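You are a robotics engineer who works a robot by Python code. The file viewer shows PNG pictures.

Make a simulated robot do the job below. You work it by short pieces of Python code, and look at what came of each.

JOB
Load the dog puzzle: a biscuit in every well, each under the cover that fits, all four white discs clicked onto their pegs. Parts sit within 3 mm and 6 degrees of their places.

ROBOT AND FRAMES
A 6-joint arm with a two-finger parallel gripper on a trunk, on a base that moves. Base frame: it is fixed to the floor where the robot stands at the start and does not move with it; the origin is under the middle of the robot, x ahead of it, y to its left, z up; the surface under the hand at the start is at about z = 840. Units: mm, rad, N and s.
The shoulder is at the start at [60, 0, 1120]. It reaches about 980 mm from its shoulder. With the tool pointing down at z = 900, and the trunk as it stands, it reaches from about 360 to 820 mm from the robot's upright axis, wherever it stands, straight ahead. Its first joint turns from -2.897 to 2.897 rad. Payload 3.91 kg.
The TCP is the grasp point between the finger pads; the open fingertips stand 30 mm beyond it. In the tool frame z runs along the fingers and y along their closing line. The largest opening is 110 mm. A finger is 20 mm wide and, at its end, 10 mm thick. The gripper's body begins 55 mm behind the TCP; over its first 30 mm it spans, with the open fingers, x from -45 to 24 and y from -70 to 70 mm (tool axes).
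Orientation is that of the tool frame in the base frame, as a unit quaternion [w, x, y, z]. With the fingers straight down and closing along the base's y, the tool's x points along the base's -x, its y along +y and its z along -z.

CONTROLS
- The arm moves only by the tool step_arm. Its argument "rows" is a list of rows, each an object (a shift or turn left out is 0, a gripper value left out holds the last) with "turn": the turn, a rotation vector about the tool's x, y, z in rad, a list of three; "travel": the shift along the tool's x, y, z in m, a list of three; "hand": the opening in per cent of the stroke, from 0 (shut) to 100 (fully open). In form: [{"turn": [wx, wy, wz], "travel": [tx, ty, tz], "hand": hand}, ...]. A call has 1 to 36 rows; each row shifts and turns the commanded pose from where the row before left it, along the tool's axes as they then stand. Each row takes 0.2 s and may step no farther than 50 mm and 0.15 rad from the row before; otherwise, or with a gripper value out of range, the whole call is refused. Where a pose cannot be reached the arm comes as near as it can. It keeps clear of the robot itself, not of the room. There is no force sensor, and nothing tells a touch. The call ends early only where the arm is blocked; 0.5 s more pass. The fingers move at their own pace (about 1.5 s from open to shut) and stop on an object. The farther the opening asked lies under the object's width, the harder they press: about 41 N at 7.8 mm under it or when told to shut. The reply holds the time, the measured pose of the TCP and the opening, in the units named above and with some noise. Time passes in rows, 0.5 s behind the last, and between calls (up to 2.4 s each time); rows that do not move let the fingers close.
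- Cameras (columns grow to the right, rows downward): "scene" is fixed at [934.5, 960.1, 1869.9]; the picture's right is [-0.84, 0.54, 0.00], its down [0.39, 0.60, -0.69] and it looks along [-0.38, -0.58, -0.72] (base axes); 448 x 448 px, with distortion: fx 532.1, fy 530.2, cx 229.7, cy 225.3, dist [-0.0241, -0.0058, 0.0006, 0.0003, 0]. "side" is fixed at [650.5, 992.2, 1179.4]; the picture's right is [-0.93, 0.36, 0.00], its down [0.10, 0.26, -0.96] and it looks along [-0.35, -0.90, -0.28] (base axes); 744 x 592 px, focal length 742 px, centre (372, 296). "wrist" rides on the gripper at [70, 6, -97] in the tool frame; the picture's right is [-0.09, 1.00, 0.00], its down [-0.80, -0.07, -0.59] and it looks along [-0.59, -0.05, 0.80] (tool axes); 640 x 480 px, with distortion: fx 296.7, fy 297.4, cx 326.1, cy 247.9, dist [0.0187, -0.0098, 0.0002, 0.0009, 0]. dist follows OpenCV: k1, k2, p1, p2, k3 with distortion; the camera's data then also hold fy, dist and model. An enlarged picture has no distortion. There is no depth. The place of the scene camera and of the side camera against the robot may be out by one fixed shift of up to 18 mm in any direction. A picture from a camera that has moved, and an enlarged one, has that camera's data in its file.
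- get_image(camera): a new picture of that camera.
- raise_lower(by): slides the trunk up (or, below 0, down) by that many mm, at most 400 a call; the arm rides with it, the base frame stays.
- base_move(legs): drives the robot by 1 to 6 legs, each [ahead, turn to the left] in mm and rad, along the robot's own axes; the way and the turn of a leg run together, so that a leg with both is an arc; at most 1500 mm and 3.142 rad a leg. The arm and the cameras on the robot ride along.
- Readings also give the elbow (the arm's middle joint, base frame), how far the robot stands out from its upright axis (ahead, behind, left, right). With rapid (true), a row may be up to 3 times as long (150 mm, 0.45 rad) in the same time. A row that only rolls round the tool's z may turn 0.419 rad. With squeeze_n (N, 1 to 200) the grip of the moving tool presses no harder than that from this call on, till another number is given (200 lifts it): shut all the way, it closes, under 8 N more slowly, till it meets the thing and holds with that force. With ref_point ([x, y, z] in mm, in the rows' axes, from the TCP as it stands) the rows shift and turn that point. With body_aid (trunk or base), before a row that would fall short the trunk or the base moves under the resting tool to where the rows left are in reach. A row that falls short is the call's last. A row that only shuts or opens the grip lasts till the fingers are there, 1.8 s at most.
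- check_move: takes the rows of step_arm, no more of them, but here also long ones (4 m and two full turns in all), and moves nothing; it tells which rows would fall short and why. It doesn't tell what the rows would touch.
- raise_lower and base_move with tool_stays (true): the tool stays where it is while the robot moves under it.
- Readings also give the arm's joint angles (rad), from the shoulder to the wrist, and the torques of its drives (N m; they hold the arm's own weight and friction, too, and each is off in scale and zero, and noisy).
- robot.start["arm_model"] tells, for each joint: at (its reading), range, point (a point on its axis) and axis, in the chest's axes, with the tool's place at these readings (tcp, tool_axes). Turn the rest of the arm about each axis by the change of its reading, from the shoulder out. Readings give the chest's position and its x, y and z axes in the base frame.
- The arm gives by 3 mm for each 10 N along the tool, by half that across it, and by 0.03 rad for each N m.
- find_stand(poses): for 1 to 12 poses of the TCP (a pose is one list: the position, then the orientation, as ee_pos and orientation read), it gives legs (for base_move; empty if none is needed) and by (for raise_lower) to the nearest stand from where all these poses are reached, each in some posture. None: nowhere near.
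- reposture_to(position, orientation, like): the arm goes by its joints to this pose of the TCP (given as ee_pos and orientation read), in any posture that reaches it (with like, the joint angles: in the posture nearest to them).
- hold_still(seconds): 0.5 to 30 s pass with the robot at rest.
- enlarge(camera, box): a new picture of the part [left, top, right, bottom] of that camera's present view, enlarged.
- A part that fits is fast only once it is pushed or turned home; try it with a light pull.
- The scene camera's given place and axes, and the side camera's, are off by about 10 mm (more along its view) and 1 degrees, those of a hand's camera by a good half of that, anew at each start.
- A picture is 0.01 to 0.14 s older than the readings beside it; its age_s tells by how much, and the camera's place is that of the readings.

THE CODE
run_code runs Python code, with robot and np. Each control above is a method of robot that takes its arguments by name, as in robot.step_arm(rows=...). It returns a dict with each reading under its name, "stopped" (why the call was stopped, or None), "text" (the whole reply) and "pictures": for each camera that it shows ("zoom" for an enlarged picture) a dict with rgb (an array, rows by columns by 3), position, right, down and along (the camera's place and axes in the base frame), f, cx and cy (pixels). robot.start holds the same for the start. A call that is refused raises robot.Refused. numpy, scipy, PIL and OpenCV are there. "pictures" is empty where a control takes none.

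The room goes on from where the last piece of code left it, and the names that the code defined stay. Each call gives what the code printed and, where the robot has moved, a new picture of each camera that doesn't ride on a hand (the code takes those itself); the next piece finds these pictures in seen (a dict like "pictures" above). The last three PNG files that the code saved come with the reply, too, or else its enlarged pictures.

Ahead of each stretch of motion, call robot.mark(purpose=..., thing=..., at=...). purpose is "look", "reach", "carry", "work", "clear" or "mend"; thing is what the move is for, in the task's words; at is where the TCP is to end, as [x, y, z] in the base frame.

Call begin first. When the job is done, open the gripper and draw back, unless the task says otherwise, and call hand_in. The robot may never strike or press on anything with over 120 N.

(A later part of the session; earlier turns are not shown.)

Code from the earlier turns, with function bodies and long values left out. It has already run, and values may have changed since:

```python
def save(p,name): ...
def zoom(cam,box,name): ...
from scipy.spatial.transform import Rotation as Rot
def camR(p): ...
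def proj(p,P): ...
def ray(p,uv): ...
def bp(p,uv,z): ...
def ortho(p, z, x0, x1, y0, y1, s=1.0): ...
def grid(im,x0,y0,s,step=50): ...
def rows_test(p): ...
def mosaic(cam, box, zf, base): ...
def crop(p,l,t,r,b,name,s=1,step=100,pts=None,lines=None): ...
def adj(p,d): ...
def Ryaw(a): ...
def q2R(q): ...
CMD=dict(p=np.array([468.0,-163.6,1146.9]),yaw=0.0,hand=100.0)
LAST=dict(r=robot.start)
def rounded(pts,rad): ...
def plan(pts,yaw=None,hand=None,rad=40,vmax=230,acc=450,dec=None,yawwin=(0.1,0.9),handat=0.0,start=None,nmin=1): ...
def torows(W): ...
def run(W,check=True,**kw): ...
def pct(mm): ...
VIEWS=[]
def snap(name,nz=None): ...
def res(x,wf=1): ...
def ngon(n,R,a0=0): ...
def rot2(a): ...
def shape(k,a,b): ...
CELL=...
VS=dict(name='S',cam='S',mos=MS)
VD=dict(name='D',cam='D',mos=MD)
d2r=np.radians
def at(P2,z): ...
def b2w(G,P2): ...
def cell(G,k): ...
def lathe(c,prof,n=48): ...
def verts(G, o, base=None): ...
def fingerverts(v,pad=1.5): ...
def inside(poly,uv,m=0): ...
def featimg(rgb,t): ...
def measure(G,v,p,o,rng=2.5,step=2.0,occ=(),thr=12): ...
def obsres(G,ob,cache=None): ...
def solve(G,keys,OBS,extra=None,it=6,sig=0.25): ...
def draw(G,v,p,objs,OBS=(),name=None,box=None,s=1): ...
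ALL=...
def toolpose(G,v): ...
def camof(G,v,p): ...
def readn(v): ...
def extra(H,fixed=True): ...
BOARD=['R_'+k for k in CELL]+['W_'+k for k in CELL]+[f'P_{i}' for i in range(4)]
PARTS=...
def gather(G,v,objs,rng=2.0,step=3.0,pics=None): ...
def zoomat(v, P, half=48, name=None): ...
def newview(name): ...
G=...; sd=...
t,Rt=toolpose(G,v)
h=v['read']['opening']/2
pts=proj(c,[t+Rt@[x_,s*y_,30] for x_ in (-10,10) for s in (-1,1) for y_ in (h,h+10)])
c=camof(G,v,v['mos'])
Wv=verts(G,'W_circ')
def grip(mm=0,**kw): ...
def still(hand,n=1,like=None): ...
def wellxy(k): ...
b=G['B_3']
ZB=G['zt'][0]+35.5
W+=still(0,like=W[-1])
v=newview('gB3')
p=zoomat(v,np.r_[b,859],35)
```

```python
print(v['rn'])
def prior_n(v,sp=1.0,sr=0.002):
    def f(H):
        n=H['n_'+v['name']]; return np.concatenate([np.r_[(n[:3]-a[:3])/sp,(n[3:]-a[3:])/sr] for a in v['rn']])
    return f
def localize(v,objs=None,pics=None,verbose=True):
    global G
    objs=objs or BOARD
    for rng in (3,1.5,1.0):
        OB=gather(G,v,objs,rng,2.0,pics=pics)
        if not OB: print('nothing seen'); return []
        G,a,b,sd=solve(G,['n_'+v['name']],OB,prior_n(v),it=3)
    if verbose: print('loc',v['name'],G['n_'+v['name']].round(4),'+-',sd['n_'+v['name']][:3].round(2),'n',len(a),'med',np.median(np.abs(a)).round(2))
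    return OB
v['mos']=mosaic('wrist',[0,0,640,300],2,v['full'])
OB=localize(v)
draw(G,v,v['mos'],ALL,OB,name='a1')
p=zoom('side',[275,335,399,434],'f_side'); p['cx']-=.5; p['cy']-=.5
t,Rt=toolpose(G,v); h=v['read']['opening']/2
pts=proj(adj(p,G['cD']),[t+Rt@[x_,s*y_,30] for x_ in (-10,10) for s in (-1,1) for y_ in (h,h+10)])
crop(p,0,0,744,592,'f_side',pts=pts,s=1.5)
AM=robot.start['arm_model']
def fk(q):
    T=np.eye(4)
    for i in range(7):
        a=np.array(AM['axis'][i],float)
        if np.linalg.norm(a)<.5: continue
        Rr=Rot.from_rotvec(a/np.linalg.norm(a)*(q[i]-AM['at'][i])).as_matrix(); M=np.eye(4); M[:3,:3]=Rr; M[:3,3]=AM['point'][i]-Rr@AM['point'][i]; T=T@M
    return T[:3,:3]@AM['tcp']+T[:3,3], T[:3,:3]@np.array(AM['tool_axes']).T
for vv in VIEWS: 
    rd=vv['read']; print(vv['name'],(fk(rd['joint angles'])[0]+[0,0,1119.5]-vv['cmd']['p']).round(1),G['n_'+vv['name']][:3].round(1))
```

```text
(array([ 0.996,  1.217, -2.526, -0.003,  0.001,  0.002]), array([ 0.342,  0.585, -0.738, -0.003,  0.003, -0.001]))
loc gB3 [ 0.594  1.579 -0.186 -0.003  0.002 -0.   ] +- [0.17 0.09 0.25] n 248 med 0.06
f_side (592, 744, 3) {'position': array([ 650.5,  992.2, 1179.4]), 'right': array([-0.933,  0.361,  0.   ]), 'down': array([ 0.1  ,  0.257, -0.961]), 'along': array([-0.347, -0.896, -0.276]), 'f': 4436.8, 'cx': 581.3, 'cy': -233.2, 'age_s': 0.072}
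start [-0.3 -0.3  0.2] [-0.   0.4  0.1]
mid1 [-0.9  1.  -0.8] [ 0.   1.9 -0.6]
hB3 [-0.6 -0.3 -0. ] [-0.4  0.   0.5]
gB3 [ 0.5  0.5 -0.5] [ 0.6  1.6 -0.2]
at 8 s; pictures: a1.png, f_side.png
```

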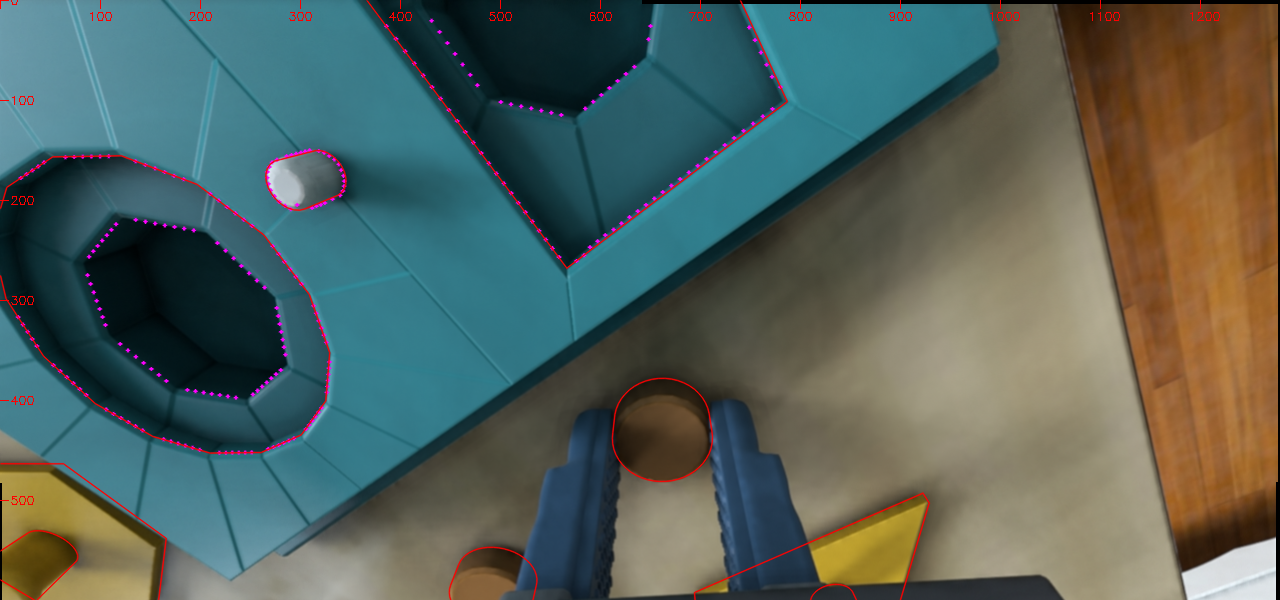

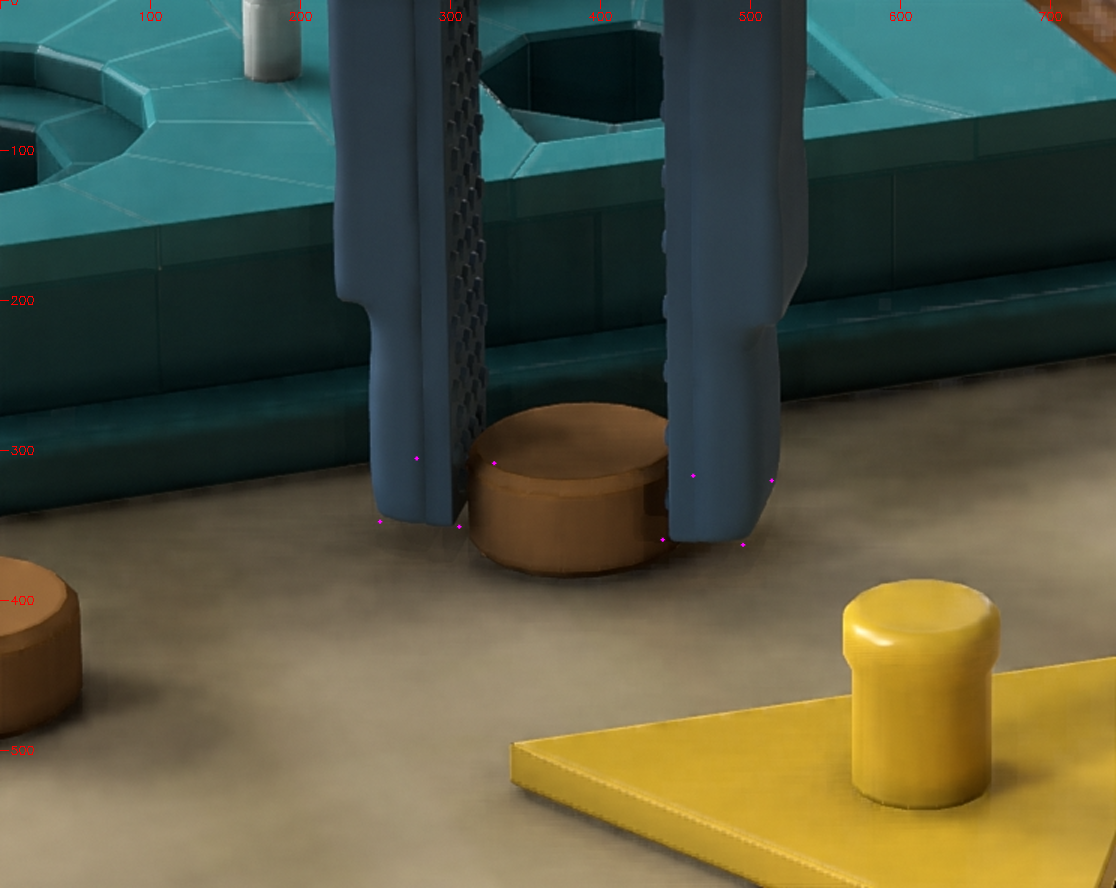

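```python
def arc(to,zc,yaw=None,hand=None,up=30,down=30,hr=60,**kw):
    a=CMD['p']; to=np.asarray(to,float)
    pts=[[a[0],a[1],zc],[to[0],to[1],zc],to]
    kw.setdefault('dec',250); kw.setdefault('yawwin',(0.12,0.85))
    return plan(pts,yaw=yaw,hand=hand,rad=[(up,hr),(hr,down)],**kw)
def inhand(v,xy):
    t,Rt=toolpose(G,v); return (Rt.T@(np.r_[xy[:2],t[2]]-t))[:2]
off=inhand(v,G['B_3']); print(off)
wxy=wellxy('rect'); tgt=np.r_[wxy-(Ryaw(0)@[off[0],0,0])[:2],G['board'][2]-6+31.7]
robot.mark(purpose='carry',thing='biscuit',at=tgt.tolist())
r=run(arc(tgt,955,yaw=0.0,up=30,down=25))
v=newview('pB3'); v['mos']=mosaic('wrist',[0,0,640,300],2,v['full'])
OB=localize(v,[o for o in BOARD if o!='W_rect'])
draw(G,v,v['mos'],BOARD,OB,name='a1');
```

```text
[ 1.664 -0.275]
t=11.3 n=15 cmd=[379.4 162.2 909.7] yaw=0.0 err=[-0.1  0.1 -0.5] rot=[0.002 0.    0.004] open=25.5 chest=[-0.4, 0.3, 1118.9] stopped=None
loc pB3 [-0.167  0.085  0.1    0.003  0.001  0.004] +- [0.13 0.11 0.2 ] n 297 med 0.07
at 11 s; pictures: scene, side, a1.png
```

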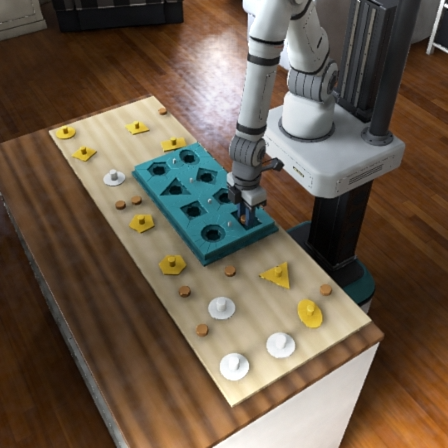

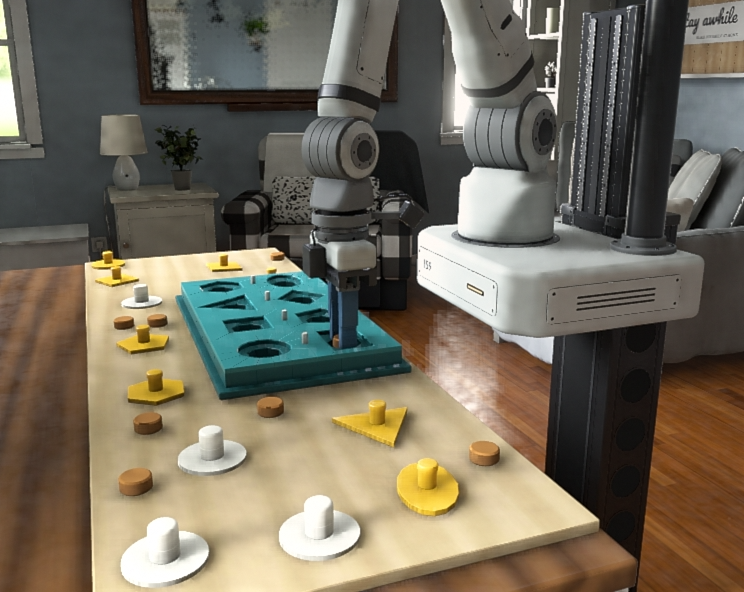

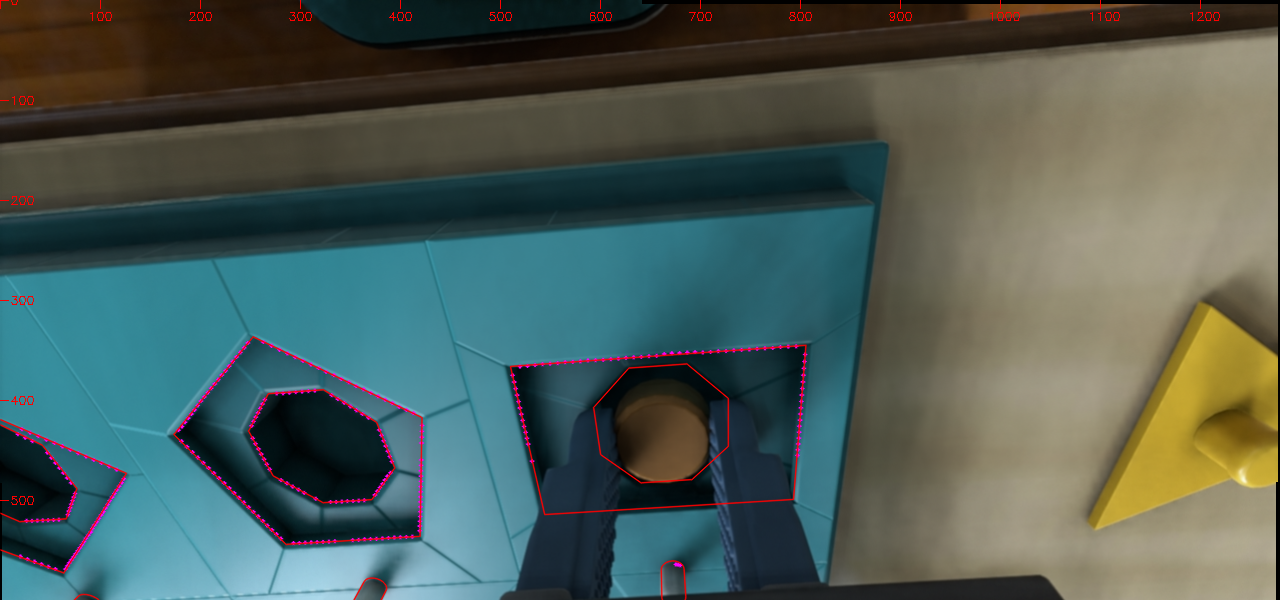

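```python
import itertools, functools
Bs=[0,1,2,4,5,6,7]; Ws=[k for k in CELL if k!='rect']; Cs=list(CELL)
dist=lambda a,b: float(np.hypot(*(np.asarray(a)[:2]-np.asarray(b)[:2])))
WX={k:wellxy(k) for k in CELL}; PX=[b2w(G,[0,(-150+100*i)*G['bdim'][2]])[0] for i in range(4)]
@functools.lru_cache(None)
def fD(pos,ds,ps):
    if not ds: return 0,()
    return min((dist(pos,G[f'D_{d}'])+dist(G[f'D_{d}'],PX[p])+(z:=fD(tuple(PX[p]),ds-{d},ps-{p}))[0],((d,p),)+z[1]) for d in ds for p in ps)
@functools.lru_cache(None)
def fC(k,cs):
    if not cs: return fD(tuple(WX[k]),frozenset(range(4)),frozenset(range(4)))
    return min((dist(WX[k],G['C_'+c])+dist(G['C_'+c],WX[c])+(z:=fC(c,cs-{c}))[0],(c,)+z[1]) for c in cs)
@functools.lru_cache(None)
def fB(k,bs,ws):
    if not bs: return fC(k,frozenset(Cs))
    return min((dist(WX[k],G[f'B_{b}'])+dist(G[f'B_{b}'],WX[w_])+(z:=fB(w_,bs-{b},ws-{w_}))[0],((b,w_),)+z[1]) for b in bs for w_ in ws)
print(fB('rect',frozenset(Bs),frozenset(Ws)))
for o in ('D_3','D_2','C_circ','B_6','B_0'):
    c=G[o]; W=[dict(p=np.r_[c[:2],886],yaw=0.,hand=0)]; print(o,robot.check_move(rows=torows(W))['text'])
```

```text
(11773.605708333194, ((7, 'pent'), (4, 'circ'), (6, 'sq'), (5, 'dia'), (1, 'tri'), (2, 'hex'), (0, 'ell'), 'rect', 'tri', 'pent', 'ell', 'dia', 'sq', 'hex', 'circ', (3, 3), (2, 2), (1, 1), (0, 0)))
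D_3 every row is in reach
D_2 every row is in reach
C_circ every row is in reach
B_6 every row is in reach
B_0 every row is in reach
at 11 s; pictures: scene, side
```

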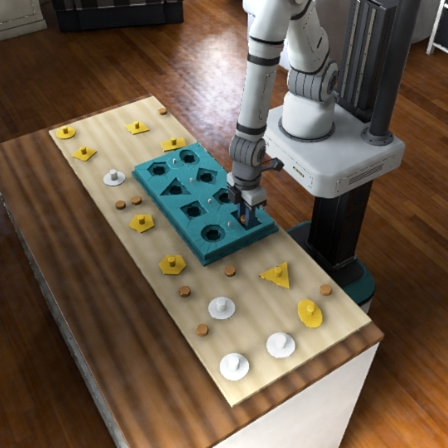

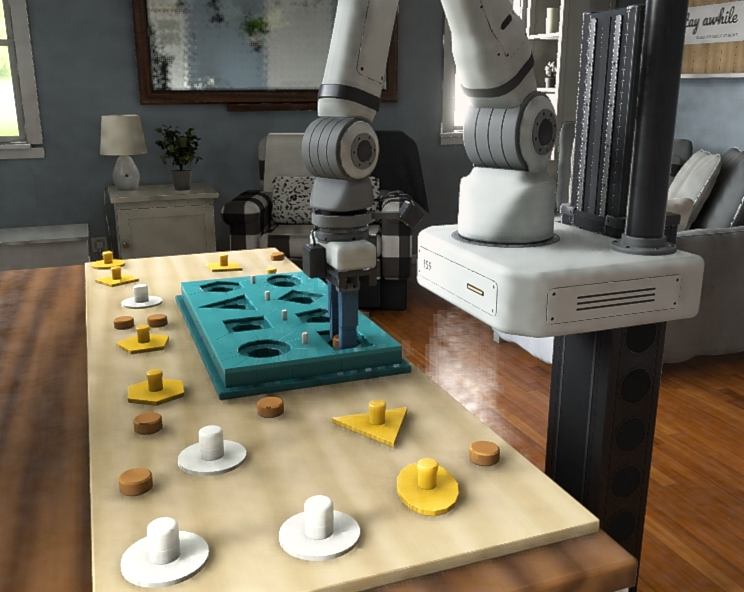

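```python
def release(mm,thing):
    robot.mark(purpose='clear',thing=thing,at=CMD['p'].tolist())
    return grip(mm)
def pick_biscuit(i,yaw=0.0,zc=950):
    b=G[f'B_{i}']; tgt=np.r_[b[:2],ZB]
    robot.mark(purpose='reach',thing='biscuit',at=tgt.tolist())
    W=arc(tgt,zc,yaw=yaw,hand=pct(42),up=28,down=38,handat=0.25)
    W+=still(0,like=W[-1])
    r=run(W,squeeze_n=15)
    v=newview(f'gB{i}'); return v
release(32,'biscuit')
p=zoom('scene',[210,180,285,255],'z1')
v=pick_biscuit(7)
v['mos']=mosaic('wrist',[0,0,640,300],2,v['full'])
OB=localize(v,BOARD+[o for o in PARTS if o not in('B_3','B_7')])
draw(G,v,v['mos'],ALL,OB,name='a1'); p=zoom('scene',[210,180,285,255],'z1')
print(v['rn'],fk(v['read']['joint angles'])[0]+[0,0,1119.5]-v['cmd']['p'])
```

```text
t=11.8 n=1 cmd=[379.4 162.2 909.7] yaw=0.0 err=[ 0.   0.2 -0.7] rot=[0.002 0.    0.004] open=31.5 chest=[-0.3, 0.4, 1118.9] stopped=None
z1 (448, 448, 3) {'position': array([ 934.5,  960.1, 1869.9]), 'right': array([-0.841,  0.541,  0.   ]), 'down': array([ 0.389,  0.605, -0.695]), 'along': array([-0.376, -0.585, -0.719]), 'f': 3163.0, 'cx': 117.8, 'cy': 270.5, 'age_s': 0.087}
t=16.6 n=13 cmd=[336.4 442.7 888.1] yaw=0.0 err=[-0.1  0.9 -1.2] rot=[0.002 0.    0.004] open=26.0 chest=[-0.3, 0.4, 1118.8] stopped=None
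loc gB7 [-0.417  0.939 -1.187  0.002  0.001  0.004] +- [0.4  0.33 0.39] n 54 med 0.07
z1 (448, 448, 3) {'position': array([ 934.5,  960.1, 1869.9]), 'right': array([-0.841,  0.541,  0.   ]), 'down': array([ 0.389,  0.605, -0.695]), 'along': array([-0.376, -0.585, -0.719]), 'f': 3163.0, 'cx': 117.8, 'cy': 270.5, 'age_s': 0.104}
(array([-0.149,  0.896, -1.226,  0.002,  0.   ,  0.004]), array([-0.672, -0.029, -0.237,  0.001,  0.002,  0.004])) [ 0.06  -0.051 -0.441]
at 17 s; pictures: scene, side, a1.png, z1.png
```

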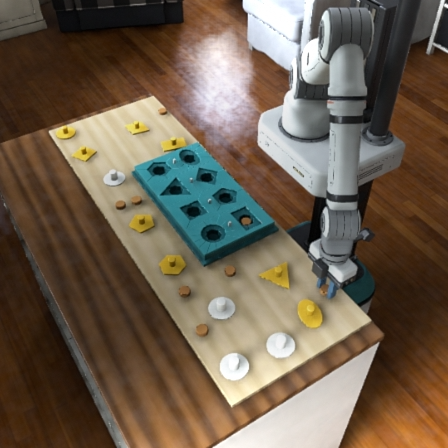

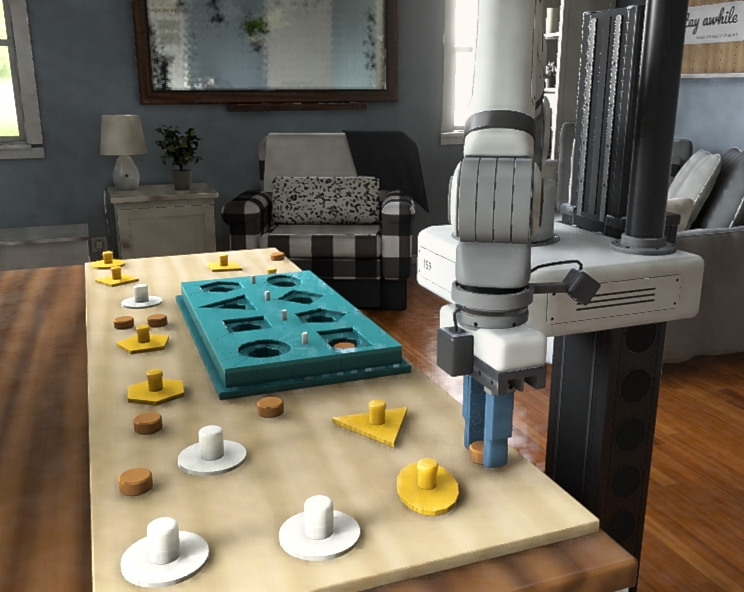

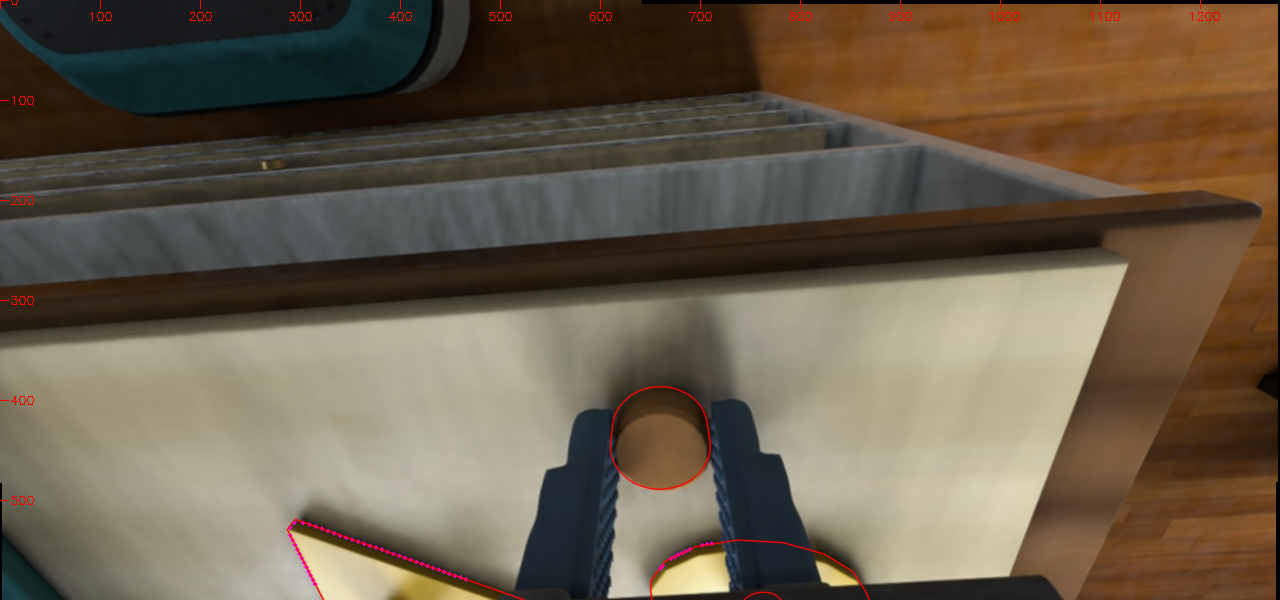

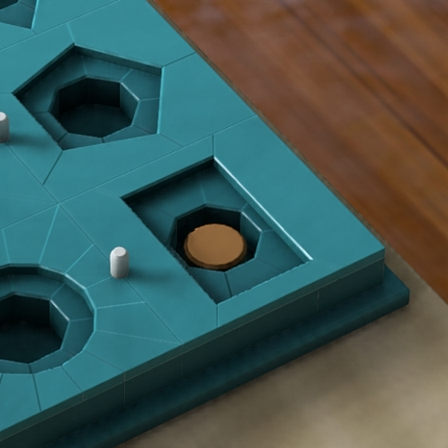

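```python
FILLED=['rect']; GONE=['B_3']
def seen_objs(excl=()):
    return [o for o in BOARD+PARTS if o not in GONE and o not in excl and not (o[0]=='W' and o[2:] in FILLED)]
def carry_biscuit(i,k,yaw=0.0,deep=True,zc=955):
    GONE.append(f'B_{i}')
    tgt=np.r_[wellxy(k),G['board'][2]+31.7-(6 if deep else 0)]
    robot.mark(purpose='carry',thing='biscuit',at=tgt.tolist())
    r=run(arc(tgt,zc,yaw=yaw,up=30 if CMD['p'][0]<540 and abs(CMD['p'][1])<300 else 45,down=28))
    v=newview(f'pB{i}'); v['mos']=mosaic('wrist',[0,0,640,300],2,v['full'])
    FILLED.append(k)
    OB=localize(v,seen_objs()); print('fk',(fk(v['read']['joint angles'])[0]+[0,0,1119.5]-v['cmd']['p']).round(1))
    draw(G,v,v['mos'],BOARD,OB,name='a1',box=(330,250,990,600)); return v
v=carry_biscuit(7,'pent')
```

```text
t=19.7 n=14 cmd=[377.7  62.1 909.7] yaw=0.0 err=[ 0.7 -0.9 -0.2] rot=[0.002 0.002 0.004] open=26.0 chest=[-0.3, 0.3, 1118.9] stopped=None
loc pB7 [ 0.223 -0.997  0.242  0.002  0.002  0.004] +- [0.08 0.1  0.09] n 400 med 0.07
fk [-0.1 -1.7 -0. ]
at 20 s; pictures: scene, side, a1.png
```

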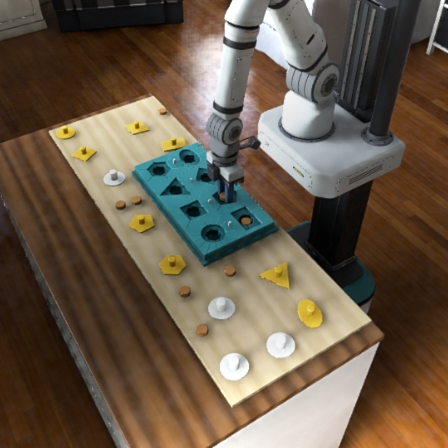

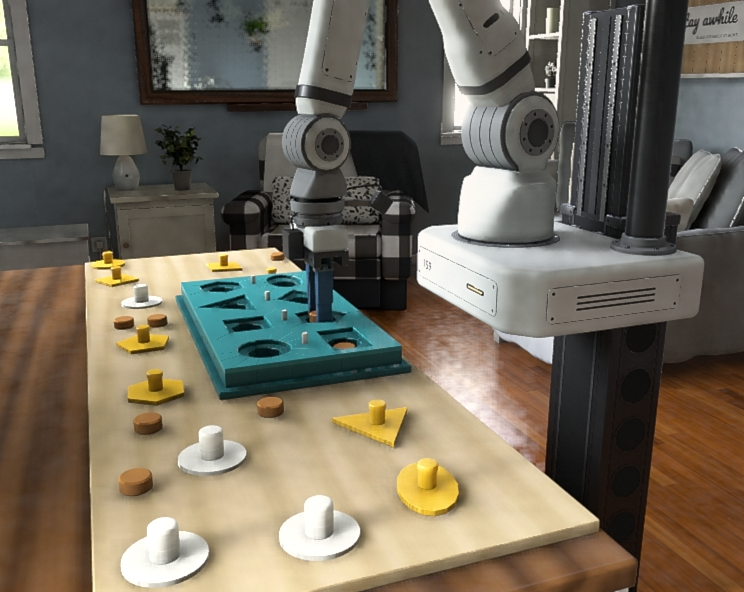

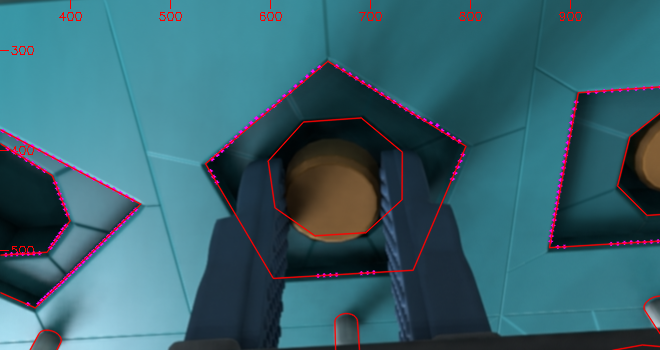

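```python
def ok_grip(lo,hi):
    o=LAST['r']['opening']; assert lo<o<hi and LAST['r']['stopped'] is None,(o,LAST['r']['stopped'])
release(31.5,'biscuit')
v=pick_biscuit(4); ok_grip(23.5,28)
p=zoomat(v,np.r_[G['B_4'],859],35); draw(G,v,p,['B_4'],name='a2')
v=carry_biscuit(4,'circ')
```

```text
t=20.3 n=1 cmd=[377.7  62.1 909.7] yaw=0.0 err=[ 0.8 -0.9 -0.4] rot=[0.002 0.    0.004] open=31.2 chest=[-0.3, 0.3, 1118.8] stopped=None
t=24.9 n=12 cmd=[497.4 272.  888.1] yaw=0.0 err=[ 0.2 -0.6 -1.4] rot=[0.002 0.    0.004] open=26.1 chest=[-0.2, 0.4, 1118.8] stopped=None
t=26.9 n=8 cmd=[477.8 162.2 909.7] yaw=0.0 err=[ 2.4  2.  -0.5] rot=[0.002 0.002 0.004] open=26.1 chest=[-0.2, 0.4, 1118.9] stopped=None
loc pB4 [1.56  1.077 0.097 0.002 0.002 0.004] +- [0.06 0.09 0.08] n 516 med 0.08
fk [ 1.   0.5 -0.1]
at 27 s; pictures: scene, side, a2.png, a1.png
```

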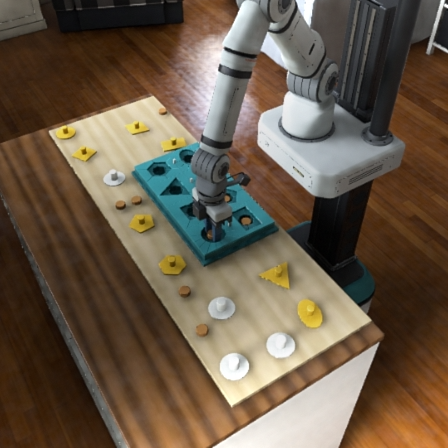

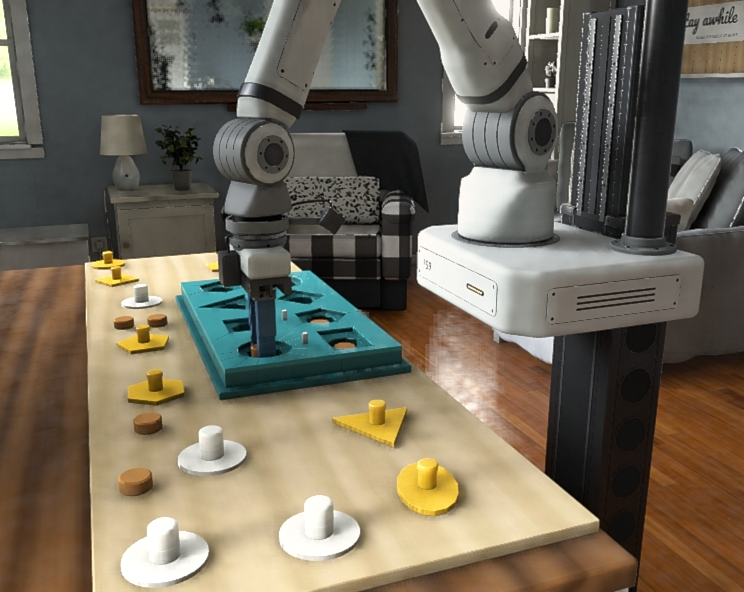

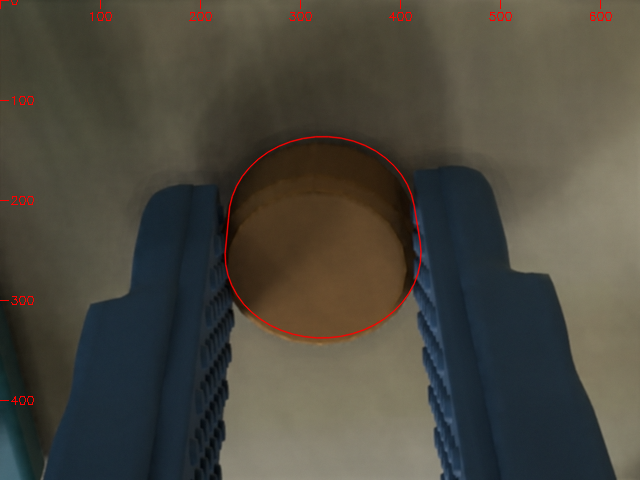

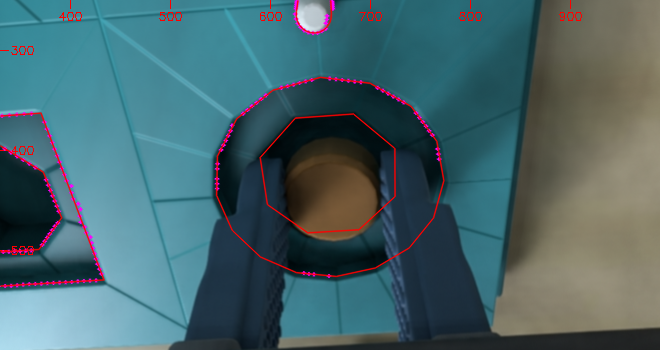

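```python
release(31.5,'biscuit')
v=pick_biscuit(6); ok_grip(23.5,28)
p=zoomat(v,np.r_[G['B_6'],859],35); draw(G,v,p,['B_6'],name='a2')
v=carry_biscuit(6,'sq')
```

```text
t=27.5 n=1 cmd=[477.8 162.2 909.7] yaw=0.0 err=[ 1.2 -0.5  0.7] rot=[0.002 0.002 0.004] open=30.9 chest=[-0.2, 0.4, 1118.8] stopped=None
t=32.0 n=12 cmd=[640.7 380.6 888.1] yaw=0.0 err=[ 2.3  0.1 -0.6] rot=[0.002 0.002 0.004] open=25.6 chest=[-0.2, 0.4, 1118.9] stopped=None
t=35.0 n=13 cmd=[477.8  62.1 909.7] yaw=0.0 err=[ 1.6  0.4 -0.3] rot=[0.    0.002 0.006] open=25.6 chest=[-0.3, 0.4, 1118.9] stopped=None
loc pB6 [ 1.365  0.087 -0.069  0.001  0.002  0.005] +- [0.06 0.08 0.08] n 622 med 0.08
fk [ 0.7 -0.  -0.3]
at 35 s; pictures: scene, side, a2.png, a1.png
```

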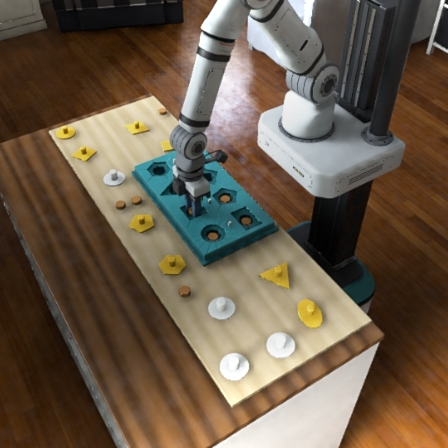

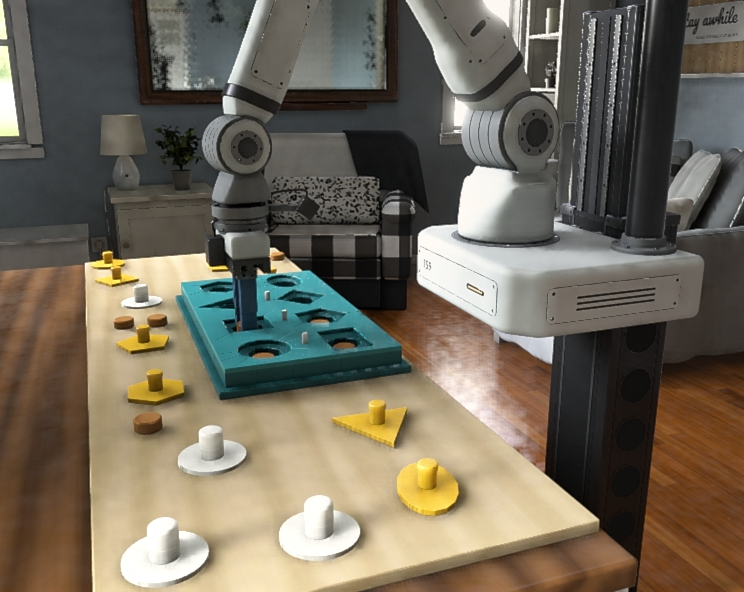

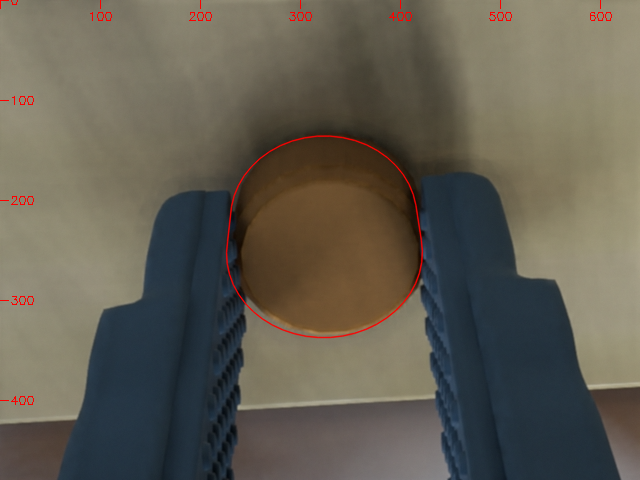

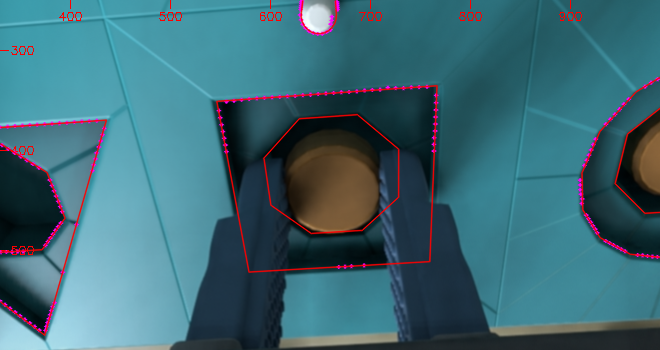

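```python
release(31.2,'biscuit')
v=pick_biscuit(5); ok_grip(23.5,28)
p=zoomat(v,np.r_[G['B_5'],859],35); draw(G,v,p,['B_5'],name='a2')
v=carry_biscuit(5,'dia')
```

```text
t=35.8 n=1 cmd=[477.8  62.1 909.7] yaw=0.0 err=[ 1.6  0.4 -0.3] rot=[0.    0.    0.006] open=31.5 chest=[-0.3, 0.3, 1118.8] stopped=None
t=40.2 n=12 cmd=[621.5 265.8 888.1] yaw=0.0 err=[ 0.5 -0.4 -0.3] rot=[-0.002  0.006  0.006] open=25.9 chest=[-0.1, 0.4, 1118.8] stopped=None
t=43.4 n=14 cmd=[377.7 -38.  909.7] yaw=0.0 err=[ 0.7 -2.3  0.1] rot=[0.    0.006 0.004] open=25.9 chest=[-0.3, 0.3, 1118.9] stopped=None
loc pB5 [ 0.497 -0.913  0.253 -0.     0.007  0.005] +- [0.08 0.1  0.09] n 408 med 0.07
fk [ 0.1 -1.3 -0.1]
at 43 s; pictures: scene, side, a2.png, a1.png
```

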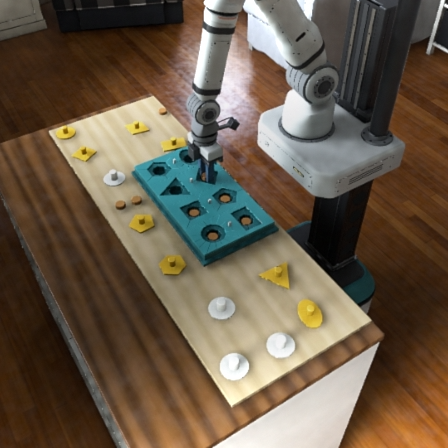

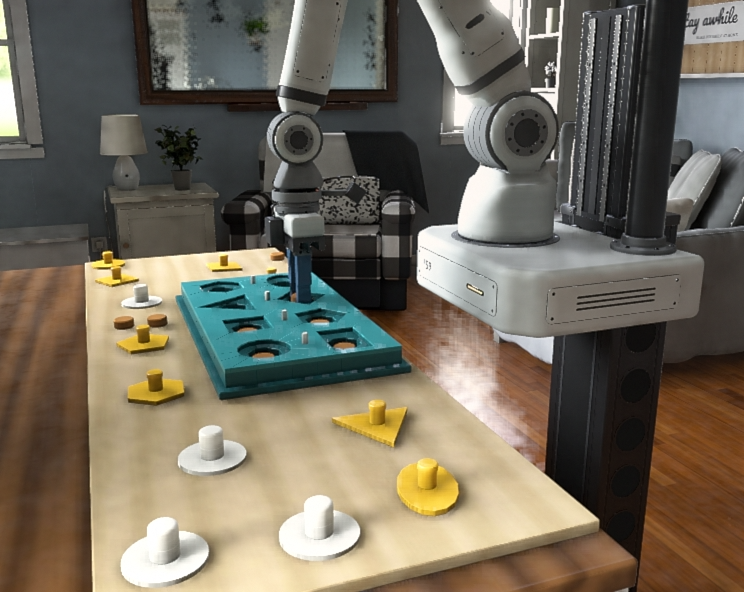

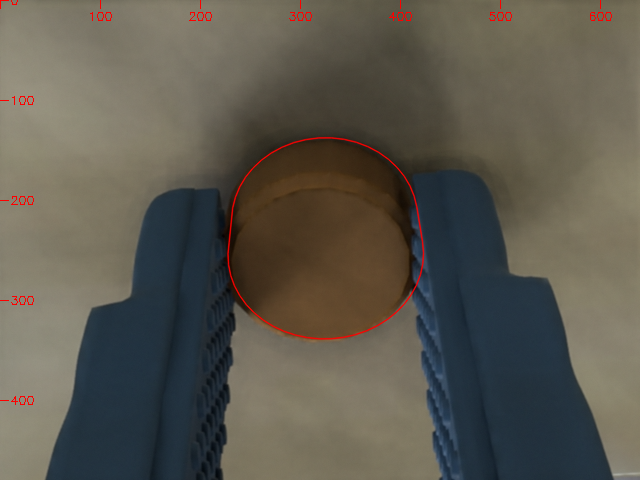

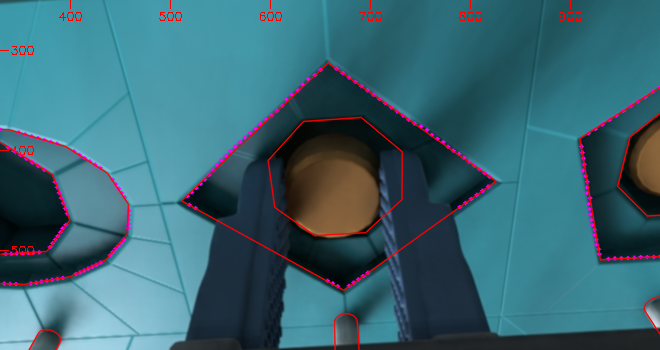

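```python
release(31.5,'biscuit')
v=pick_biscuit(1); ok_grip(23.5,28)
p=zoomat(v,np.r_[G['B_1'],859],35); draw(G,v,p,['B_1'],name='a2')
v=carry_biscuit(1,'tri',deep=False,zc=950)
```

```text
t=44.0 n=1 cmd=[377.7 -38.  909.7] yaw=0.0 err=[ 0.8 -2.2 -0.1] rot=[-0.002  0.006  0.004] open=31.7 chest=[-0.3, 0.3, 1118.8] stopped=None
t=48.2 n=11 cmd=[581.2 -80.2 888.1] yaw=0.0 err=[ 0.4 -0.4 -1.3] rot=[-0.002 -0.002  0.004] open=25.6 chest=[-0.3, 0.4, 1118.9] stopped=None
t=50.3 n=8 cmd=[477.8 -38.  915.7] yaw=0.0 err=[ 2.4  0.4 -0.9] rot=[-0.002  0.002  0.004] open=25.6 chest=[-0.2, 0.2, 1118.9] stopped=None
loc pB1 [ 2.181  0.434  0.211 -0.002  0.002  0.004] +- [0.06 0.08 0.08] n 613 med 0.08
fk [2. 0. 0.]
at 50 s; pictures: scene, side, a2.png, a1.png
```

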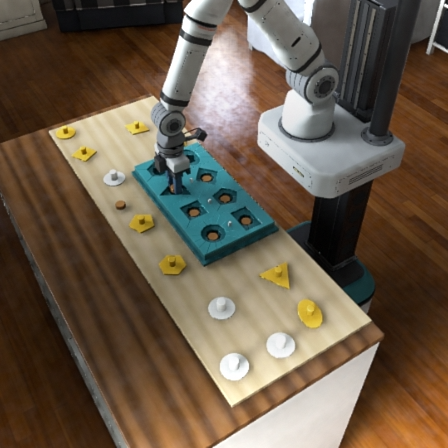

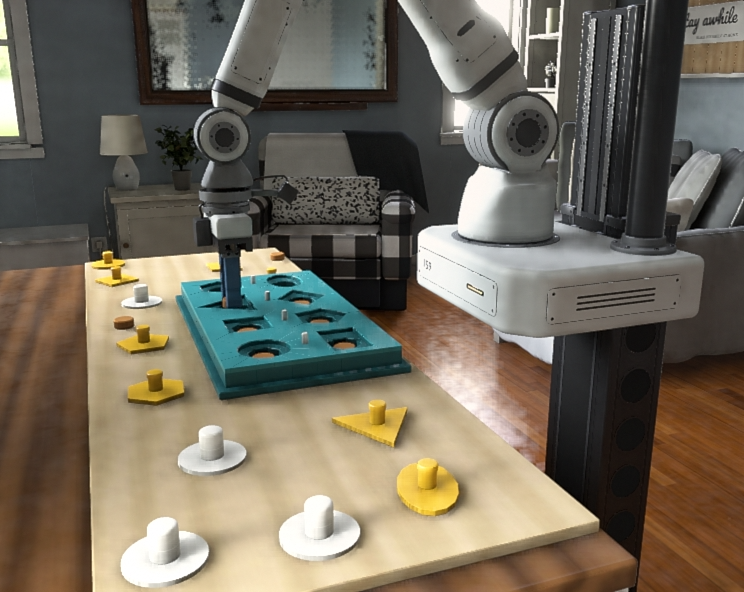

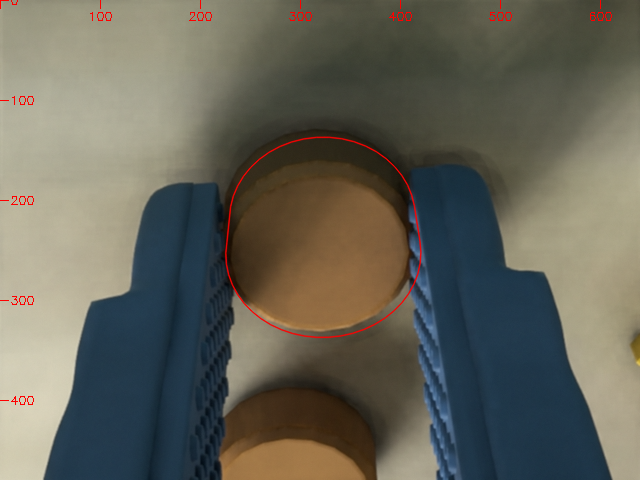

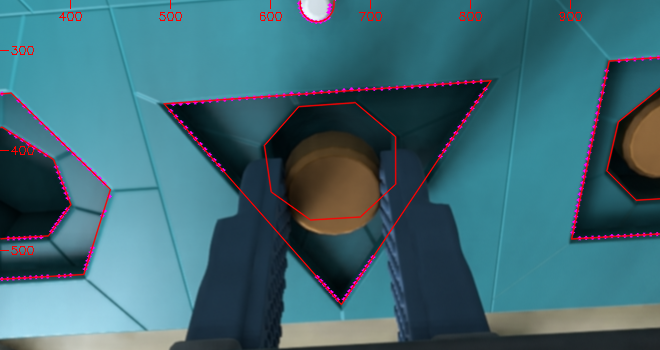

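```python
release(32,'biscuit')
v=pick_biscuit(2); ok_grip(23.5,28)
p=zoomat(v,np.r_[G['B_2'],859],35); draw(G,v,p,['B_2'],name='a2')
v=carry_biscuit(2,'hex')
p=zoom('scene',[140,135,235,230],'z1')
```

```text
t=50.8 n=1 cmd=[477.8 -38.  915.7] yaw=0.0 err=[ 2.6  0.4 -1. ] rot=[-0.002  0.002  0.004] open=31.8 chest=[-0.3, 0.3, 1118.8] stopped=None
t=54.8 n=10 cmd=[626.7 -87.1 888.1] yaw=0.0 err=[ 1.2 -0.7 -0.3] rot=[-0.002  0.002  0.004] open=25.3 chest=[-0.2, 0.4, 1118.9] stopped=None
t=57.0 n=9 cmd=[ 477.8 -138.1  909.7] yaw=0.0 err=[ 1.4 -0.7 -1. ] rot=[-0.002  0.002  0.004] open=25.3 chest=[-0.2, 0.3, 1118.9] stopped=None
loc pB2 [ 1.179 -0.554  0.203 -0.001  0.002  0.004] +- [0.08 0.09 0.12] n 399 med 0.12
fk [ 0.8 -0.8  0.2]
z1 (448, 448, 3) {'position': array([ 934.5,  960.1, 1869.9]), 'right': array([-0.841,  0.541,  0.   ]), 'down': array([ 0.389,  0.605, -0.695]), 'along': array([-0.376, -0.585, -0.719]), 'f': 2495.0, 'cx': 422.1, 'cy': 425.6, 'age_s': 0.093}
at 57 s; pictures: scene, side, a2.png, a1.png, z1.png
```

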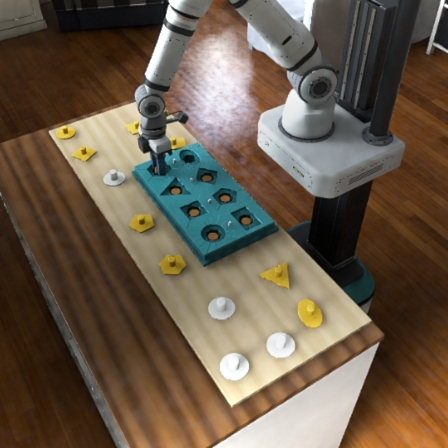

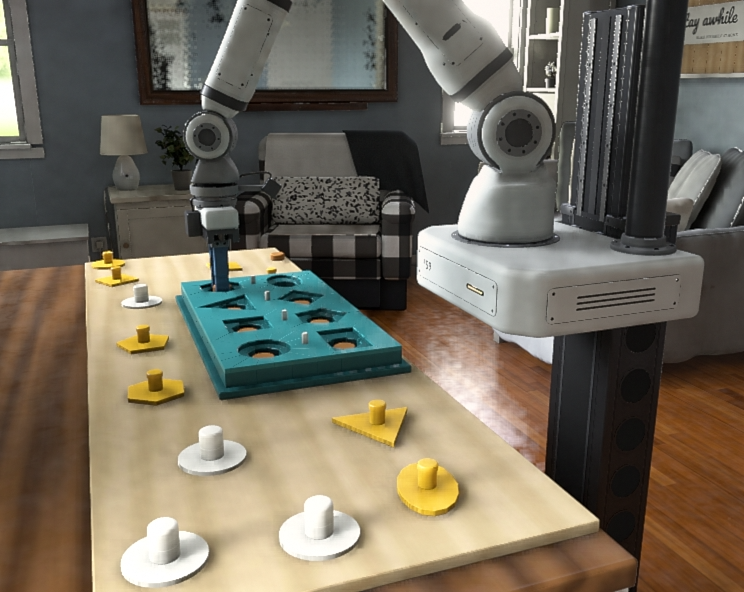

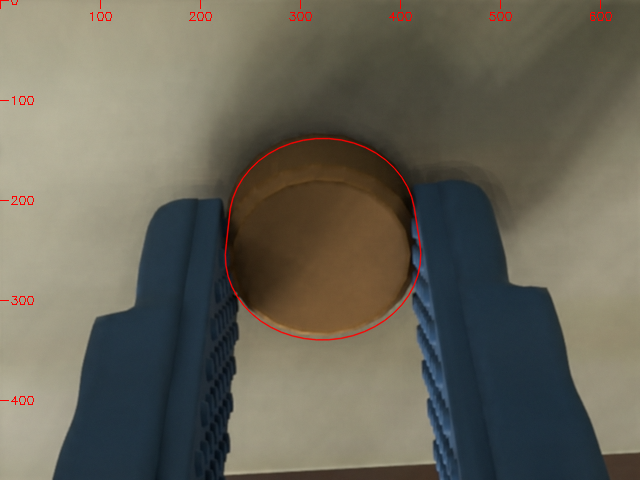

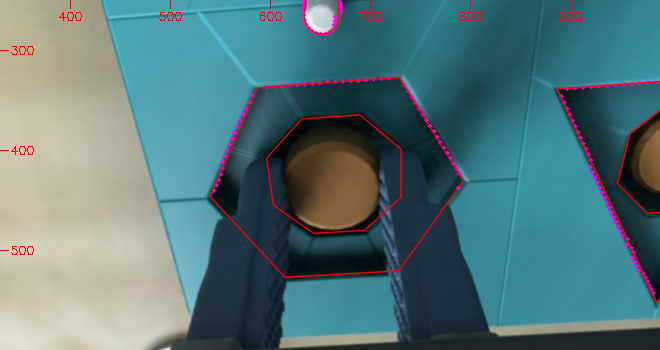

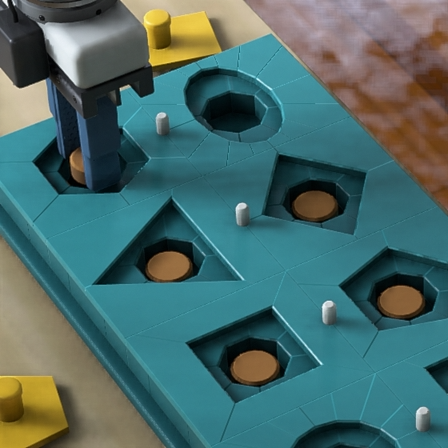

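```python
release(31.5,'biscuit')
v=pick_biscuit(0); ok_grip(23.5,28)
p=zoomat(v,np.r_[G['B_0'],859],35); draw(G,v,p,['B_0'],name='a2')
v=carry_biscuit(0,'ell')
```

```text
t=57.6 n=1 cmd=[ 477.8 -138.1  909.7] yaw=0.0 err=[ 1.6 -0.6 -1.2] rot=[-0.002  0.002  0.004] open=31.4 chest=[-0.2, 0.3, 1118.8] stopped=None
t=62.2 n=14 cmd=[ 319.9 -424.5  888.1] yaw=0.0 err=[ 0.4  0.  -2.8] rot=[-0.004  0.     0.004] open=25.6 chest=[-0.4, 0.4, 1118.9] stopped=None
t=64.9 n=12 cmd=[ 377.7 -138.1  909.7] yaw=0.0 err=[-1.   0.2 -0.3] rot=[-0.002  0.002  0.004] open=25.8 chest=[-0.3, 0.3, 1118.9] stopped=None
loc pB0 [-1.527  1.418 -0.091 -0.003  0.004  0.003] +- [0.09 0.12 0.11] n 332 med 0.16
fk [-1.4  0.5 -0.2]
at 65 s; pictures: scene, side, a2.png, a1.png
```

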